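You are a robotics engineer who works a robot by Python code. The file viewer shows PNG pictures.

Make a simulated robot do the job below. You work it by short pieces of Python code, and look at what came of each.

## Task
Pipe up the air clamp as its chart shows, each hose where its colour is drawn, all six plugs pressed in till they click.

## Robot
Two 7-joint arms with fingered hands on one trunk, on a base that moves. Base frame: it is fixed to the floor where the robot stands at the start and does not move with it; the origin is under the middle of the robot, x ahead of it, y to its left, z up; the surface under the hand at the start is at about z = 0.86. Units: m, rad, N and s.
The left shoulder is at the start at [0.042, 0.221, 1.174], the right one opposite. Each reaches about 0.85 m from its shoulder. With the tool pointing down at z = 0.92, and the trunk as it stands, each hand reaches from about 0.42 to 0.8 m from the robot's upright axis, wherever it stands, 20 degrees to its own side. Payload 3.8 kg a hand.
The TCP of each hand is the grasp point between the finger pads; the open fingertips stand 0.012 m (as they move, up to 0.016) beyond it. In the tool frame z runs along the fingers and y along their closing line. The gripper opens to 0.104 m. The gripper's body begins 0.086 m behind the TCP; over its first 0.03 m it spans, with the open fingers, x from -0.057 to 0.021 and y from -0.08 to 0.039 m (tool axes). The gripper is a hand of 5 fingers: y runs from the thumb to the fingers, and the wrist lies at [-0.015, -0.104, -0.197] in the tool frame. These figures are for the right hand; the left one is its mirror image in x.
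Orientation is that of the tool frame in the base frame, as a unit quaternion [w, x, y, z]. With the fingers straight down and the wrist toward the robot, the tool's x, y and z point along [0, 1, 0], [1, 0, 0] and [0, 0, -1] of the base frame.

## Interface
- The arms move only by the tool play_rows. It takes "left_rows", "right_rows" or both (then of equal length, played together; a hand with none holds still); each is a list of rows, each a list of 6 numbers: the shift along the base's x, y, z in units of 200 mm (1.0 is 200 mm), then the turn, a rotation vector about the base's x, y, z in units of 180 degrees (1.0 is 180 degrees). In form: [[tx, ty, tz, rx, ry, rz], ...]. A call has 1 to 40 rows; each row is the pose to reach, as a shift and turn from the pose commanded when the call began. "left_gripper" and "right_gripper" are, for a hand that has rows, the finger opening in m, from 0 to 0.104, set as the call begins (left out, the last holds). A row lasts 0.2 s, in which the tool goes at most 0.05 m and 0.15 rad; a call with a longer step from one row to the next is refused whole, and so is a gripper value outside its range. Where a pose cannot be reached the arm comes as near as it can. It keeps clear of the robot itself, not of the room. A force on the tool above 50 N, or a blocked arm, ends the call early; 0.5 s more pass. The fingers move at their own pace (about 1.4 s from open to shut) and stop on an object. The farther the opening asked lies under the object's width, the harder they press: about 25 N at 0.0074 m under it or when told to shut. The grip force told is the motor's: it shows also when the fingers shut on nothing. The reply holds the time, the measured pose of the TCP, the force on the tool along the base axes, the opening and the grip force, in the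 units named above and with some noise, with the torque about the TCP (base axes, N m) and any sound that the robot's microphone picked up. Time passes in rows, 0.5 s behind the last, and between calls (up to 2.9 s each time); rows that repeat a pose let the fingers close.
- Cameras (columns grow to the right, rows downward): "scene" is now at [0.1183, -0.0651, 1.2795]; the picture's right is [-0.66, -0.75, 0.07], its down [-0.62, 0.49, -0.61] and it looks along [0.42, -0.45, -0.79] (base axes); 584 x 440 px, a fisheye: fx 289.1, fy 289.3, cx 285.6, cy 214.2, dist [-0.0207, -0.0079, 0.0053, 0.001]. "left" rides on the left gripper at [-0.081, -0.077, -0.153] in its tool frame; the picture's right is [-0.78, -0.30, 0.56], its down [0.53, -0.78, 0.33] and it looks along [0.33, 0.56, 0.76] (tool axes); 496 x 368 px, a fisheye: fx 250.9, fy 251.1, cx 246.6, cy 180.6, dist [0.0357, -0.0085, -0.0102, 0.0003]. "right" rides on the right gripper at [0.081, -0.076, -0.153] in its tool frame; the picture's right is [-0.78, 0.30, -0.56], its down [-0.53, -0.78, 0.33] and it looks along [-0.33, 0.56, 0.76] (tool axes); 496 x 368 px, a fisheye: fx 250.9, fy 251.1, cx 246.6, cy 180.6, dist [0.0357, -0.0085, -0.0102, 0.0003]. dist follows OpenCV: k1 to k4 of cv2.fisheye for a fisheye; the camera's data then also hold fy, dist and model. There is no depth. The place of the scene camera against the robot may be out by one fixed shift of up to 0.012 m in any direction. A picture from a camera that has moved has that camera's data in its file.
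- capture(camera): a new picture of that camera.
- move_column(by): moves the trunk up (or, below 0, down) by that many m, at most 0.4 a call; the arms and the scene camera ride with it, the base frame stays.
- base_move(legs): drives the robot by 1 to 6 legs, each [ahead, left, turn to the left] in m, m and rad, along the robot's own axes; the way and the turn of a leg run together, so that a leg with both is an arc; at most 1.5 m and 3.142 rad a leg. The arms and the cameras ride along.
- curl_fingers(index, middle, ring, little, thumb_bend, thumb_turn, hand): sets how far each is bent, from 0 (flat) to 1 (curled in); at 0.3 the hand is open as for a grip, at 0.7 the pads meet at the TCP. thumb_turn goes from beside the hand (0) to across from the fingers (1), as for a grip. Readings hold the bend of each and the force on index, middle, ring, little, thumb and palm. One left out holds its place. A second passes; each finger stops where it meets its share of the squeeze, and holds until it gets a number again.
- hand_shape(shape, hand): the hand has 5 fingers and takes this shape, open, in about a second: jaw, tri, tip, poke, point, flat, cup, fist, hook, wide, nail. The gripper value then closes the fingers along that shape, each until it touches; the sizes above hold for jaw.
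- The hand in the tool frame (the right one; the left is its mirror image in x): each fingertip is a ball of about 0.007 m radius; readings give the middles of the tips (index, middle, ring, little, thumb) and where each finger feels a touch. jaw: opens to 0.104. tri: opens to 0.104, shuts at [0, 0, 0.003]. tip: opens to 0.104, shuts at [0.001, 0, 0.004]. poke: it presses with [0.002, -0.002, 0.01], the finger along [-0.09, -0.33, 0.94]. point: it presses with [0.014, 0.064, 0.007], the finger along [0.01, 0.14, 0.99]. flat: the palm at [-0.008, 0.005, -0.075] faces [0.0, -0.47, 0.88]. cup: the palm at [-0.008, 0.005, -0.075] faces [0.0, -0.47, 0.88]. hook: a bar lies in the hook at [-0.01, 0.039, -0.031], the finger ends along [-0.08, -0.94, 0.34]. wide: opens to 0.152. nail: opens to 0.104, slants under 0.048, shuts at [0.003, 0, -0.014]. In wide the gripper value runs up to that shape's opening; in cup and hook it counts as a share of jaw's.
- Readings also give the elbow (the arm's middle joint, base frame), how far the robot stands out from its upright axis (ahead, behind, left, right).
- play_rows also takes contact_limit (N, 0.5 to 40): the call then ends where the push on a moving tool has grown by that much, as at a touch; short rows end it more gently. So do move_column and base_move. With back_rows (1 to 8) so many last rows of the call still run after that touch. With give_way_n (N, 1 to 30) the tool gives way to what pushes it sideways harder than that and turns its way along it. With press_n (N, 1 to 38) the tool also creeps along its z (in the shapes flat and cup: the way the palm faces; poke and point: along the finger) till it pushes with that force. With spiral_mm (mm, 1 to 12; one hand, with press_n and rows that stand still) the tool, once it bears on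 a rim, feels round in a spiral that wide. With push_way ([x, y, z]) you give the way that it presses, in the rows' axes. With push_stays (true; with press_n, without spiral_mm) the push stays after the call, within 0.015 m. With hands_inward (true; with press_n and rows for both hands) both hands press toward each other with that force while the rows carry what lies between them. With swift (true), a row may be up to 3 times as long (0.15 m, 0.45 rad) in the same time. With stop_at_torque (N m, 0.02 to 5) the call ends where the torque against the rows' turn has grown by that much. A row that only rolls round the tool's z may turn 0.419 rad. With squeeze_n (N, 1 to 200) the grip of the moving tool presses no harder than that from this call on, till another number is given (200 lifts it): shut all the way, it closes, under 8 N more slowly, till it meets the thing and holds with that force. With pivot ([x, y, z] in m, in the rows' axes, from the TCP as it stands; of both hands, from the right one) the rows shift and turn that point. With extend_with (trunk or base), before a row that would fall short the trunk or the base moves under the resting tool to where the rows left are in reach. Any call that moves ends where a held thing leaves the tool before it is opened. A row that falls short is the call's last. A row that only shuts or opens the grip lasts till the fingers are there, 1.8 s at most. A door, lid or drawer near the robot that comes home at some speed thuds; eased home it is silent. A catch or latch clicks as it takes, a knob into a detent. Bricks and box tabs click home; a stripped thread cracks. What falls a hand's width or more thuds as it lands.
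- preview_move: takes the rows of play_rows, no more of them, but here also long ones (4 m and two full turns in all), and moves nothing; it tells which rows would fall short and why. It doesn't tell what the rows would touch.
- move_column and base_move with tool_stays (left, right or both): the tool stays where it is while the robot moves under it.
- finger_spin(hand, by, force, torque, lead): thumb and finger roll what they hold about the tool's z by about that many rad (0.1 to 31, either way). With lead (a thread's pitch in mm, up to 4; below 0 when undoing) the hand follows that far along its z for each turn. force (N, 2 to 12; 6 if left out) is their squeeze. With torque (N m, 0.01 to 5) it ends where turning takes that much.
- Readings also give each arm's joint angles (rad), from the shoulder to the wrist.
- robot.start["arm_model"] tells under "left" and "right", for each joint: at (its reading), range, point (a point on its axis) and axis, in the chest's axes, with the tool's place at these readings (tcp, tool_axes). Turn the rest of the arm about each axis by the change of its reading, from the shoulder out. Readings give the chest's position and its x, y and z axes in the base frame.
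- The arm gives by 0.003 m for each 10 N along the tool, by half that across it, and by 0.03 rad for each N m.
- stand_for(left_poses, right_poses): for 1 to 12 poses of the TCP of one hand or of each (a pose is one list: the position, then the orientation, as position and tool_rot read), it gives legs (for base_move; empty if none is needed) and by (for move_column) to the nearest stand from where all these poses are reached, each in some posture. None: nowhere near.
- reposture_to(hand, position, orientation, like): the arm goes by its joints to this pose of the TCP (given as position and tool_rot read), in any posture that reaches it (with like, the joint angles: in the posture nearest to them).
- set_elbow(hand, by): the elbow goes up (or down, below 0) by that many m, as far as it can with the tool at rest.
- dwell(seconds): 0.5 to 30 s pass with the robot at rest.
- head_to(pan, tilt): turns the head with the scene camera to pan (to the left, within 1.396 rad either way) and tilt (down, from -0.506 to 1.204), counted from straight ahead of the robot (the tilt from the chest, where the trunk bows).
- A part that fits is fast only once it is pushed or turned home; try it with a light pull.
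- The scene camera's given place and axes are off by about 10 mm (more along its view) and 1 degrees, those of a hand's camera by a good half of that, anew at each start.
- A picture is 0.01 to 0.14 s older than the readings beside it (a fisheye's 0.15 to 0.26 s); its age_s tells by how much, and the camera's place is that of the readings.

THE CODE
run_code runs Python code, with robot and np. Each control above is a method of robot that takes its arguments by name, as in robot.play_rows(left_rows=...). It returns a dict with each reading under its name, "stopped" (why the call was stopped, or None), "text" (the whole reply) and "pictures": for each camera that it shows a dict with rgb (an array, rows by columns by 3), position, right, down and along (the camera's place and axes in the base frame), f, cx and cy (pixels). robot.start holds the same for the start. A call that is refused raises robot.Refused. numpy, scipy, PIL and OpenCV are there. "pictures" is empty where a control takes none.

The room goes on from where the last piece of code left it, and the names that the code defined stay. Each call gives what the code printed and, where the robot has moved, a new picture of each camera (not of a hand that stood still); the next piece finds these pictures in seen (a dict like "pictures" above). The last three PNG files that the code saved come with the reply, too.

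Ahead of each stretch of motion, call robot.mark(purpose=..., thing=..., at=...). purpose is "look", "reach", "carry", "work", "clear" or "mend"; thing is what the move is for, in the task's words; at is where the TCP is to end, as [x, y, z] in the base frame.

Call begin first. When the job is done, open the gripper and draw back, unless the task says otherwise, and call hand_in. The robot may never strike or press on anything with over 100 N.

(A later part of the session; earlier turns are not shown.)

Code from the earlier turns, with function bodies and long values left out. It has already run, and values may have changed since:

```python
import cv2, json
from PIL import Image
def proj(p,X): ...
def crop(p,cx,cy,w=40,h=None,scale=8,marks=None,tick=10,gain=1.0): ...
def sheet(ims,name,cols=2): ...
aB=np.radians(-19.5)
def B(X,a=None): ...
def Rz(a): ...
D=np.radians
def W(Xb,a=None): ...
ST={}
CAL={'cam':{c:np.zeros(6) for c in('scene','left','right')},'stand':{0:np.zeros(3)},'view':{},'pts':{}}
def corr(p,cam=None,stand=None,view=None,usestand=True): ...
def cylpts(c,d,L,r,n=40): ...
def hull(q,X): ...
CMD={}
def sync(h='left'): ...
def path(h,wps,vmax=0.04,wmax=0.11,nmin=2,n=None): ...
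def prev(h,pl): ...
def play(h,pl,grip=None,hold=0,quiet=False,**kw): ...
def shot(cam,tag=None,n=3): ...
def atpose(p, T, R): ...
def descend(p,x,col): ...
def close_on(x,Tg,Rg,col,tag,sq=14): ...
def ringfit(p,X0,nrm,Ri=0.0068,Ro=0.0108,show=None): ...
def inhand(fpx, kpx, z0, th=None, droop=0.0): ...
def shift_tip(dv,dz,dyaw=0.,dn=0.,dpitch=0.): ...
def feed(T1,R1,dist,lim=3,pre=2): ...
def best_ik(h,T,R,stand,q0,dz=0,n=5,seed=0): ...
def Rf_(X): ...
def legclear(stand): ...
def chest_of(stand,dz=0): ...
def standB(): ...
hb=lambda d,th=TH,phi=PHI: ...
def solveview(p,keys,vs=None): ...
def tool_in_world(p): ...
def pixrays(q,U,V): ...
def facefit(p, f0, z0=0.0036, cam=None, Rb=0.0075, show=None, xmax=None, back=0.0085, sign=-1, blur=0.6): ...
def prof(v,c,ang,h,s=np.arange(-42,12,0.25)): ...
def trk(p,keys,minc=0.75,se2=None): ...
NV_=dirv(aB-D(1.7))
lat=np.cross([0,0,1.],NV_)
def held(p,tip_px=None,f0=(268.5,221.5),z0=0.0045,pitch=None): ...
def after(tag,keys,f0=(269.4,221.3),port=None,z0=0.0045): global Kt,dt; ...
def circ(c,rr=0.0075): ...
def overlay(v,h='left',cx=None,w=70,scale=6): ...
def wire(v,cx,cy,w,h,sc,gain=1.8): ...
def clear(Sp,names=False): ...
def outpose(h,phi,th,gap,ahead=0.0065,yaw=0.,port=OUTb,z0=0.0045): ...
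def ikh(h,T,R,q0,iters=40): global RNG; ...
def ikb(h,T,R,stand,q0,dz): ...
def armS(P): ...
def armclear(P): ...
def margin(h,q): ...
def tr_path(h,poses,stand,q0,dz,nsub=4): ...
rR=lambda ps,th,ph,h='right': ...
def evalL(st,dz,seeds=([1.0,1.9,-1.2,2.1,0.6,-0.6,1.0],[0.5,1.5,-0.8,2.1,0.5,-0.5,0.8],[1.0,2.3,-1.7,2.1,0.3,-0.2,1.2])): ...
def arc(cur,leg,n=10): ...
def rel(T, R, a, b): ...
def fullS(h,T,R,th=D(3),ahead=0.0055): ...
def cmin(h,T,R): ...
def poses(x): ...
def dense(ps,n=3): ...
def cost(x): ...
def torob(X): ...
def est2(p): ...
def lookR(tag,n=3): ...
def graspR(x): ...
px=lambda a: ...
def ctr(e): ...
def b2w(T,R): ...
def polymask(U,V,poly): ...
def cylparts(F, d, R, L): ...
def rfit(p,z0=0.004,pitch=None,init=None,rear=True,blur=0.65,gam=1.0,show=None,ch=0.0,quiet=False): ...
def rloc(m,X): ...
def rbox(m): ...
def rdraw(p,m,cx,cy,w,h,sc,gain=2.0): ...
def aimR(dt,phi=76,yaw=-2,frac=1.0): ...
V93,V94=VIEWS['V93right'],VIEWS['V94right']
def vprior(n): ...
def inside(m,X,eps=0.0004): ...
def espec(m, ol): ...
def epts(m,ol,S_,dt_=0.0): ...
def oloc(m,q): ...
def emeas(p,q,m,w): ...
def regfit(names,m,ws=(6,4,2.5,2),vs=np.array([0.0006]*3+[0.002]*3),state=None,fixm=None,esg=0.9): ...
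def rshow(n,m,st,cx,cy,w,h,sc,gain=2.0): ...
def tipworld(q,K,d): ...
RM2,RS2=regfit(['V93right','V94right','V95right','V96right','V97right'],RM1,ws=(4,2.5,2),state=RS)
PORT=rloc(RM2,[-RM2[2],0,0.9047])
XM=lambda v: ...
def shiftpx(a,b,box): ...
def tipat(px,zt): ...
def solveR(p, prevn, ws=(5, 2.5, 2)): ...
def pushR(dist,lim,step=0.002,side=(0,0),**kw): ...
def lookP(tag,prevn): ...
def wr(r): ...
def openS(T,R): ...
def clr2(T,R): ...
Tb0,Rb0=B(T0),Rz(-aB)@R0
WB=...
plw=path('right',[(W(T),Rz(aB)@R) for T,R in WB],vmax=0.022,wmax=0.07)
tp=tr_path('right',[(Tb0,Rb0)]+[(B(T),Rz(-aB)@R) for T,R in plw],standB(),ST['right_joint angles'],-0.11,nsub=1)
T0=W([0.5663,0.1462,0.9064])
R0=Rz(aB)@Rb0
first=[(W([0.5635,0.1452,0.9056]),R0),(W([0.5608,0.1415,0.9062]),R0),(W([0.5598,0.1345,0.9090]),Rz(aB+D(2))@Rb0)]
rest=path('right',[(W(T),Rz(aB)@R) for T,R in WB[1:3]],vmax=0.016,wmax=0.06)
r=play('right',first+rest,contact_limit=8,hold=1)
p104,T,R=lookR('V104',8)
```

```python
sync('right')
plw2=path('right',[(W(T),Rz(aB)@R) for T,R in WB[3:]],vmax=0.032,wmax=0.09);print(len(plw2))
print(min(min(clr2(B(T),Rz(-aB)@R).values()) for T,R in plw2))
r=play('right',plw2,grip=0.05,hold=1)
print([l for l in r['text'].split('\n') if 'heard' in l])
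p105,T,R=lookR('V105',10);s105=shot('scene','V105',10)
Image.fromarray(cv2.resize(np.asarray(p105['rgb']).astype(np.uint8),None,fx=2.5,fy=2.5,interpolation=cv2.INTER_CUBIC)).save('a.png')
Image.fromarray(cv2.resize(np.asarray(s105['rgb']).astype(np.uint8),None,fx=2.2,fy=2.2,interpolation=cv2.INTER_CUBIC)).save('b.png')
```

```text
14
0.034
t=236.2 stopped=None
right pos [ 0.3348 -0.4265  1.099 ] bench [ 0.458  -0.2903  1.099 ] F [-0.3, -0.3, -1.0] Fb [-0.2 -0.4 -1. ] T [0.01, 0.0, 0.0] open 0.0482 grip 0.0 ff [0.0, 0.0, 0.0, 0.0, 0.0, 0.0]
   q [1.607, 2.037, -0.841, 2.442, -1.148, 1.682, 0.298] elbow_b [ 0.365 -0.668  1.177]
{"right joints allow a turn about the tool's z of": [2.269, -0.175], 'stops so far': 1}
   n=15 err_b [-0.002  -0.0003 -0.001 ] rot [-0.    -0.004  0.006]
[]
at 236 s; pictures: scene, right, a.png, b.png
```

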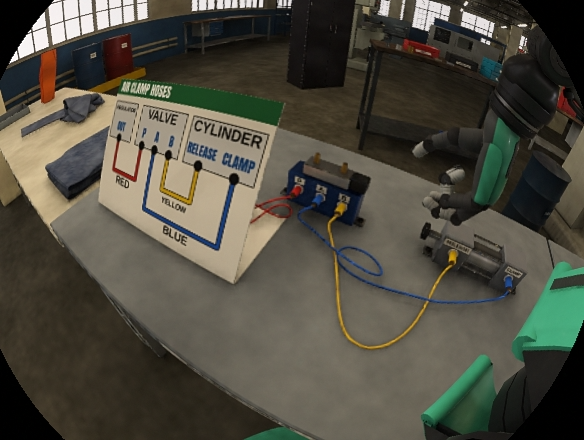

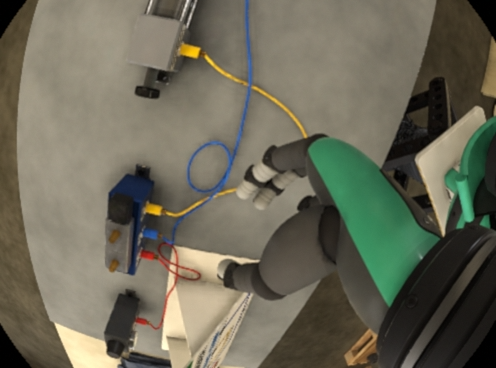

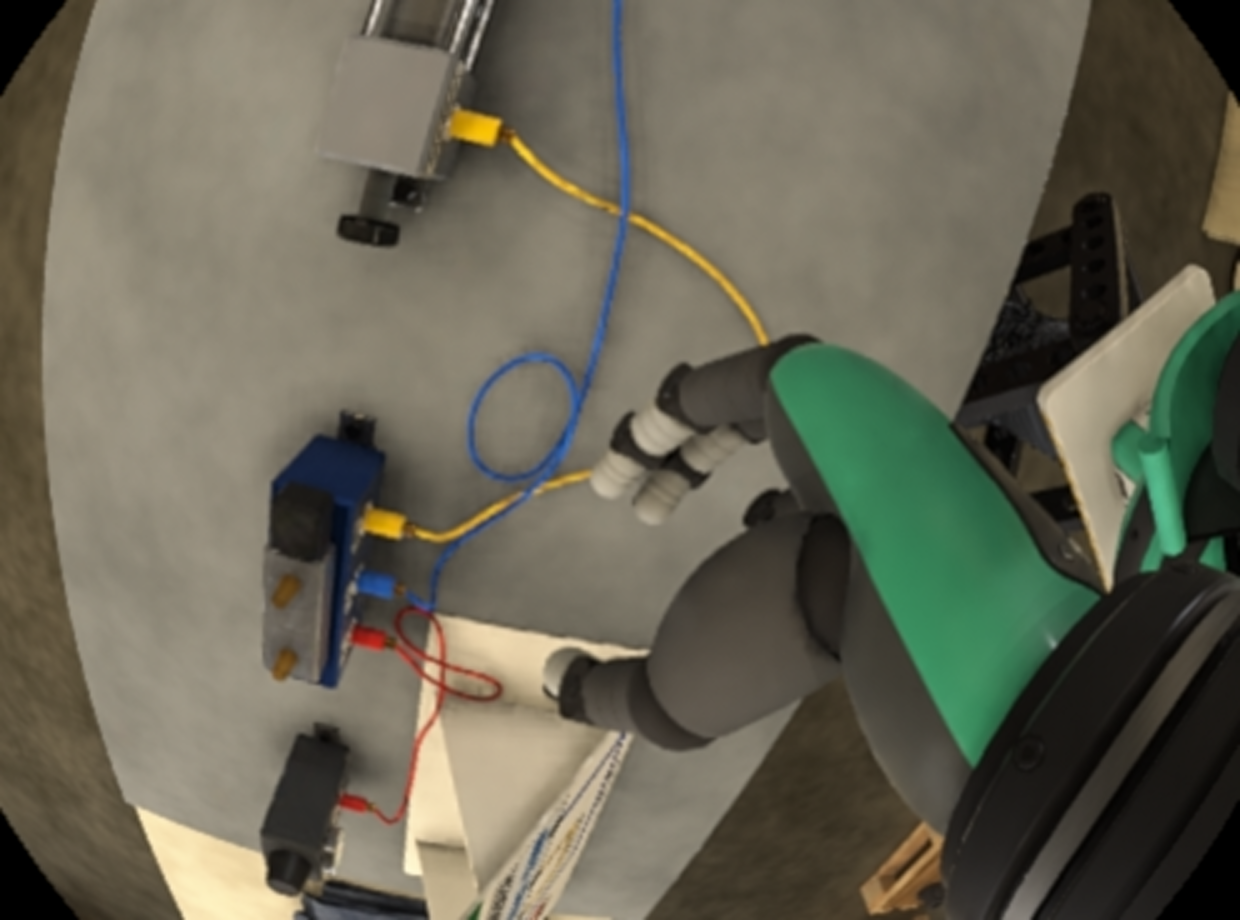

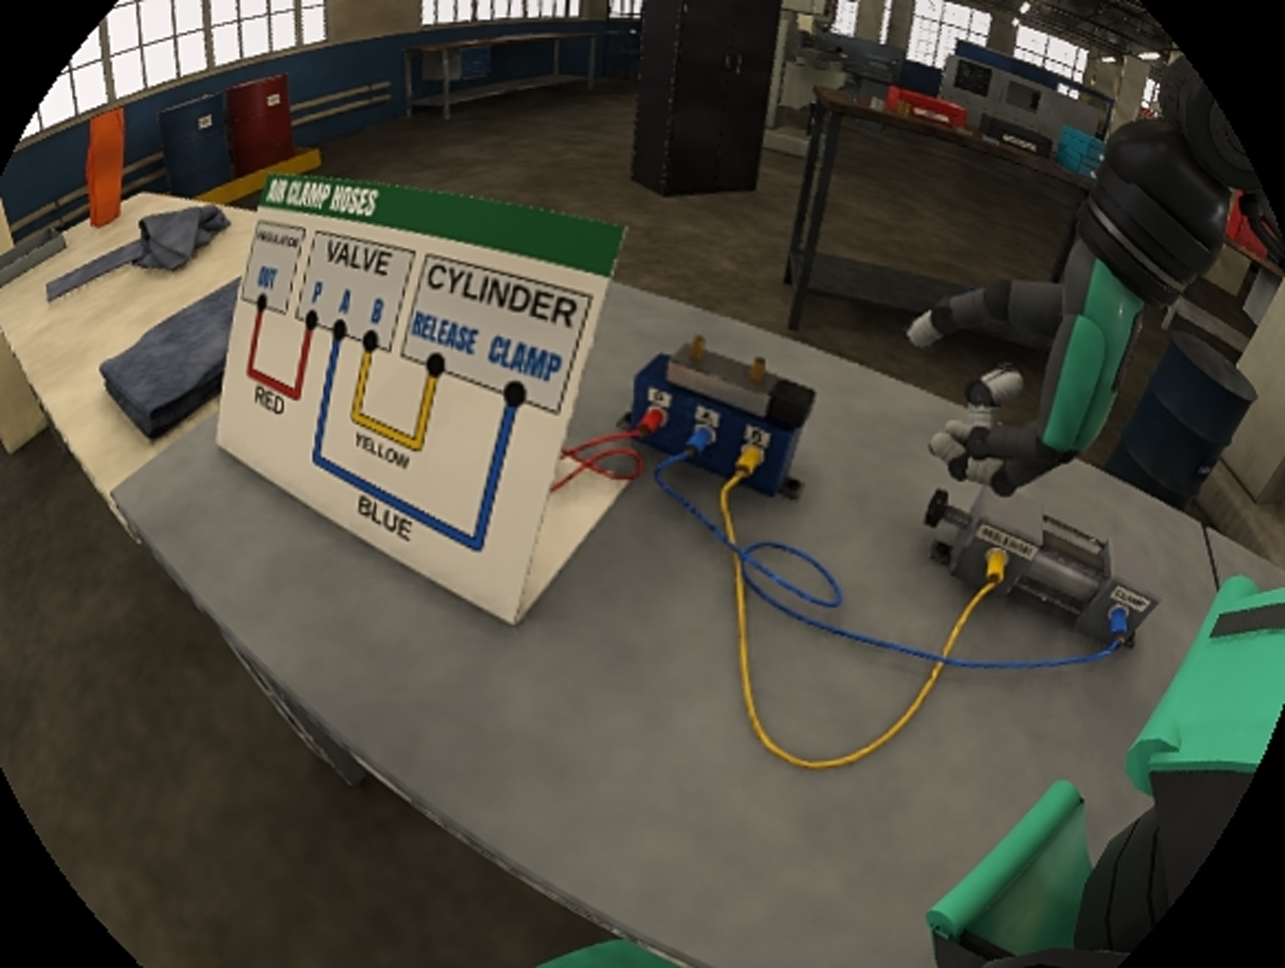

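```python
def seated(q,port,nrm,out=0.0):
    return hull(q,cylpts(port-nrm*(0.0125+out),nrm,0.025,0.0075))
ims=[]
q93=RS2['Q']['V93right'];q94=RS2['Q']['V94right']
for pp,q in ((V93,q93),(V94,q94),(p104,corr(p104)),(p105,corr(p105))):
    c=proj(q,CAL['pts']['A']-NV_*0.02);mk=[]
    for k in 'PAB':
        an=np.linspace(0,2*np.pi,16,endpoint=False);ring=CAL['pts'][k]-NV_*0.025+0.0075*(np.outer(np.cos(an),lat)+np.outer(np.sin(an),[0,0,1]));mk+=list(proj(q,ring))
    w=58 if pp in (V94,p104) else 42 if False else 50
    ims.append(crop(pp,c[0],c[1],56,44,6,marks=mk,gain=1.5))
```

```text
Traceback (most recent call last):
  File "code214", line 10, in <module>
    w=58 if pp in (V94,p104) else 42 if False else 50
            ^^^^^^^^^^^^^^^^
ValueError: The truth value of an array with more than one element is ambiguous. Use a.any() or a.all()
at 236 s; pictures: none, as the robot has not moved
```

```python
ims=[]
for pp,q in ((V93,q93),(V94,q94),(p104,corr(p104)),(p105,corr(p105))):
    c=proj(q,CAL['pts']['A']-NV_*0.02);mk=[]
    for k in 'PAB':
        an=np.linspace(0,2*np.pi,16,endpoint=False);ring=CAL['pts'][k]-NV_*0.025+0.0075*(np.outer(np.cos(an),lat)+np.outer(np.sin(an),[0,0,1]));mk+=list(proj(q,ring))
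    ims.append(crop(pp,c[0],c[1],58,44,5.5,marks=mk,gain=1.5))
sheet(ims,'a.png',2)
q=corr(p105)
sheet([crop(p105,*proj(q,X),20,15,14,gain=1.5,tick=5) for X in (CAL['pts']['A']-NV_*0.012,CAL['pts']['P']-NV_*0.012,CAL['pts']['B']-NV_*0.012,PORT-NV_*0.012,CAL['pts']['REL']-NV_*0.012)]+[crop(s105,509,282,20,15,14,gain=1.8,tick=5)],'b.png',2)
```

```text
at 236 s; pictures: a.png, b.png
```

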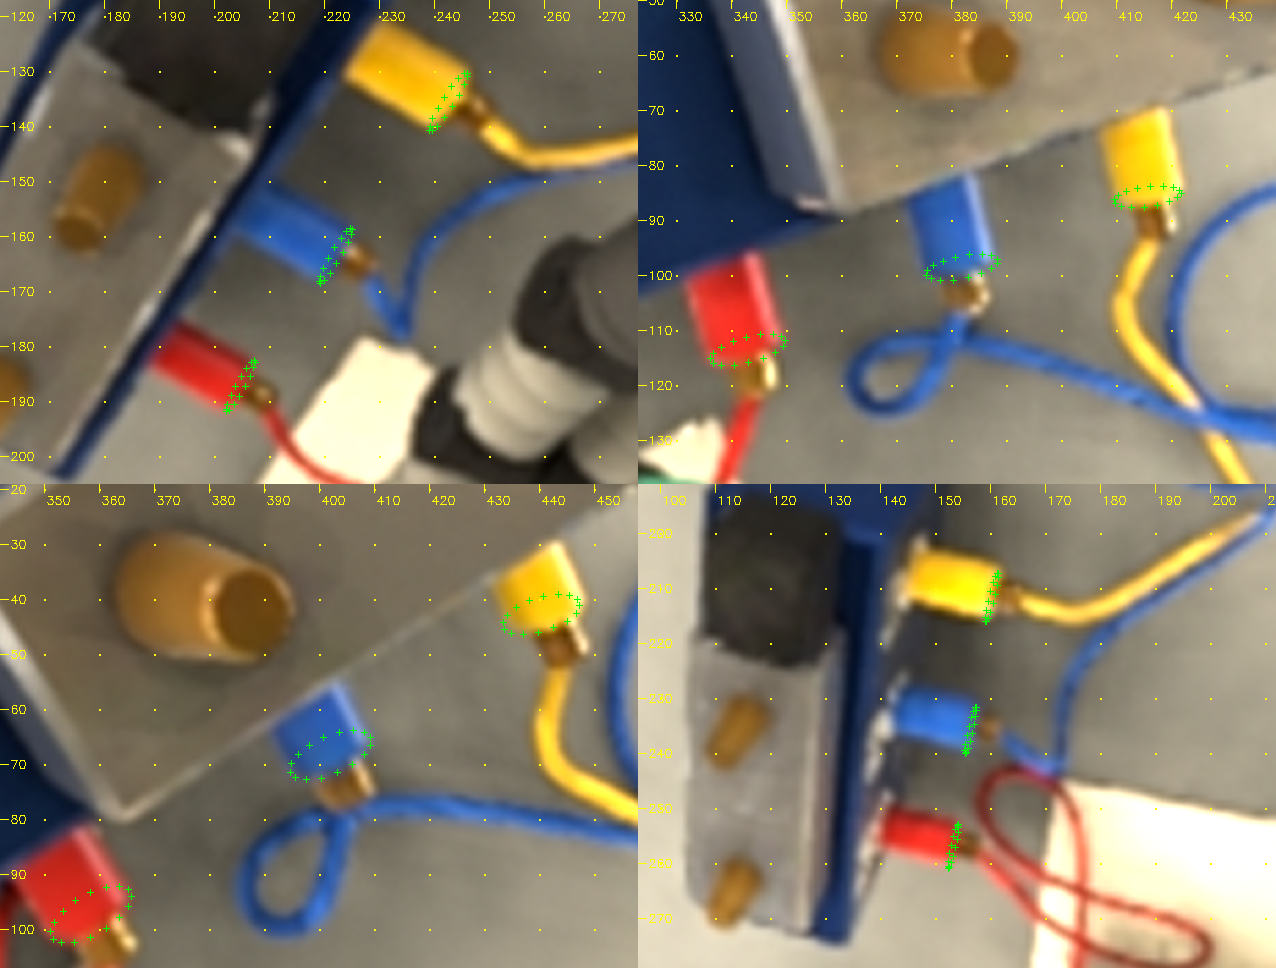

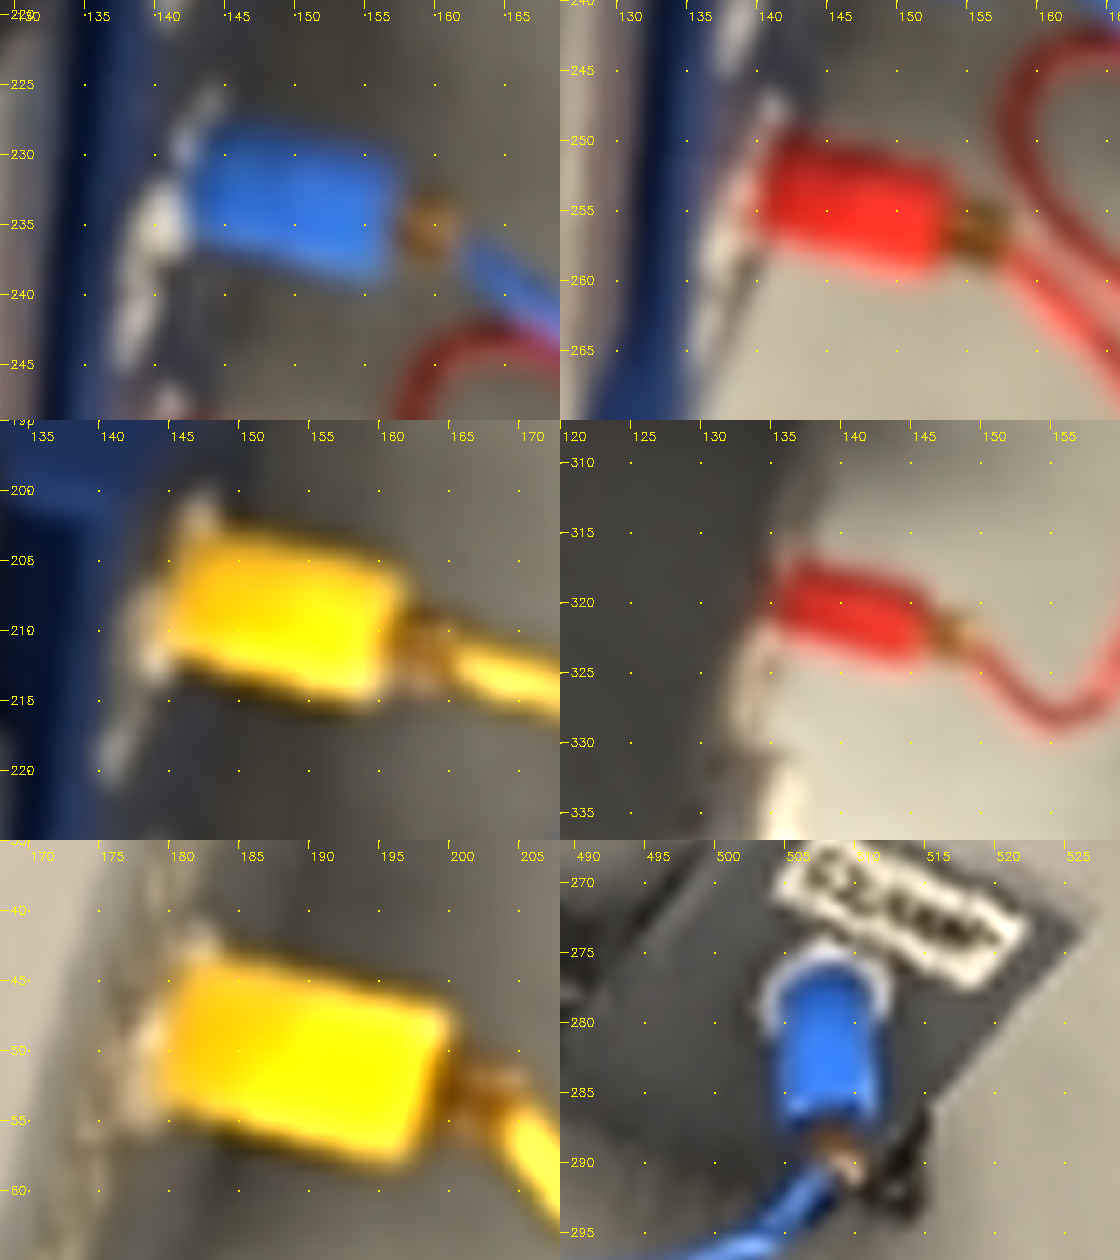

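Request:
hand_in()

```text
Handed in.
```

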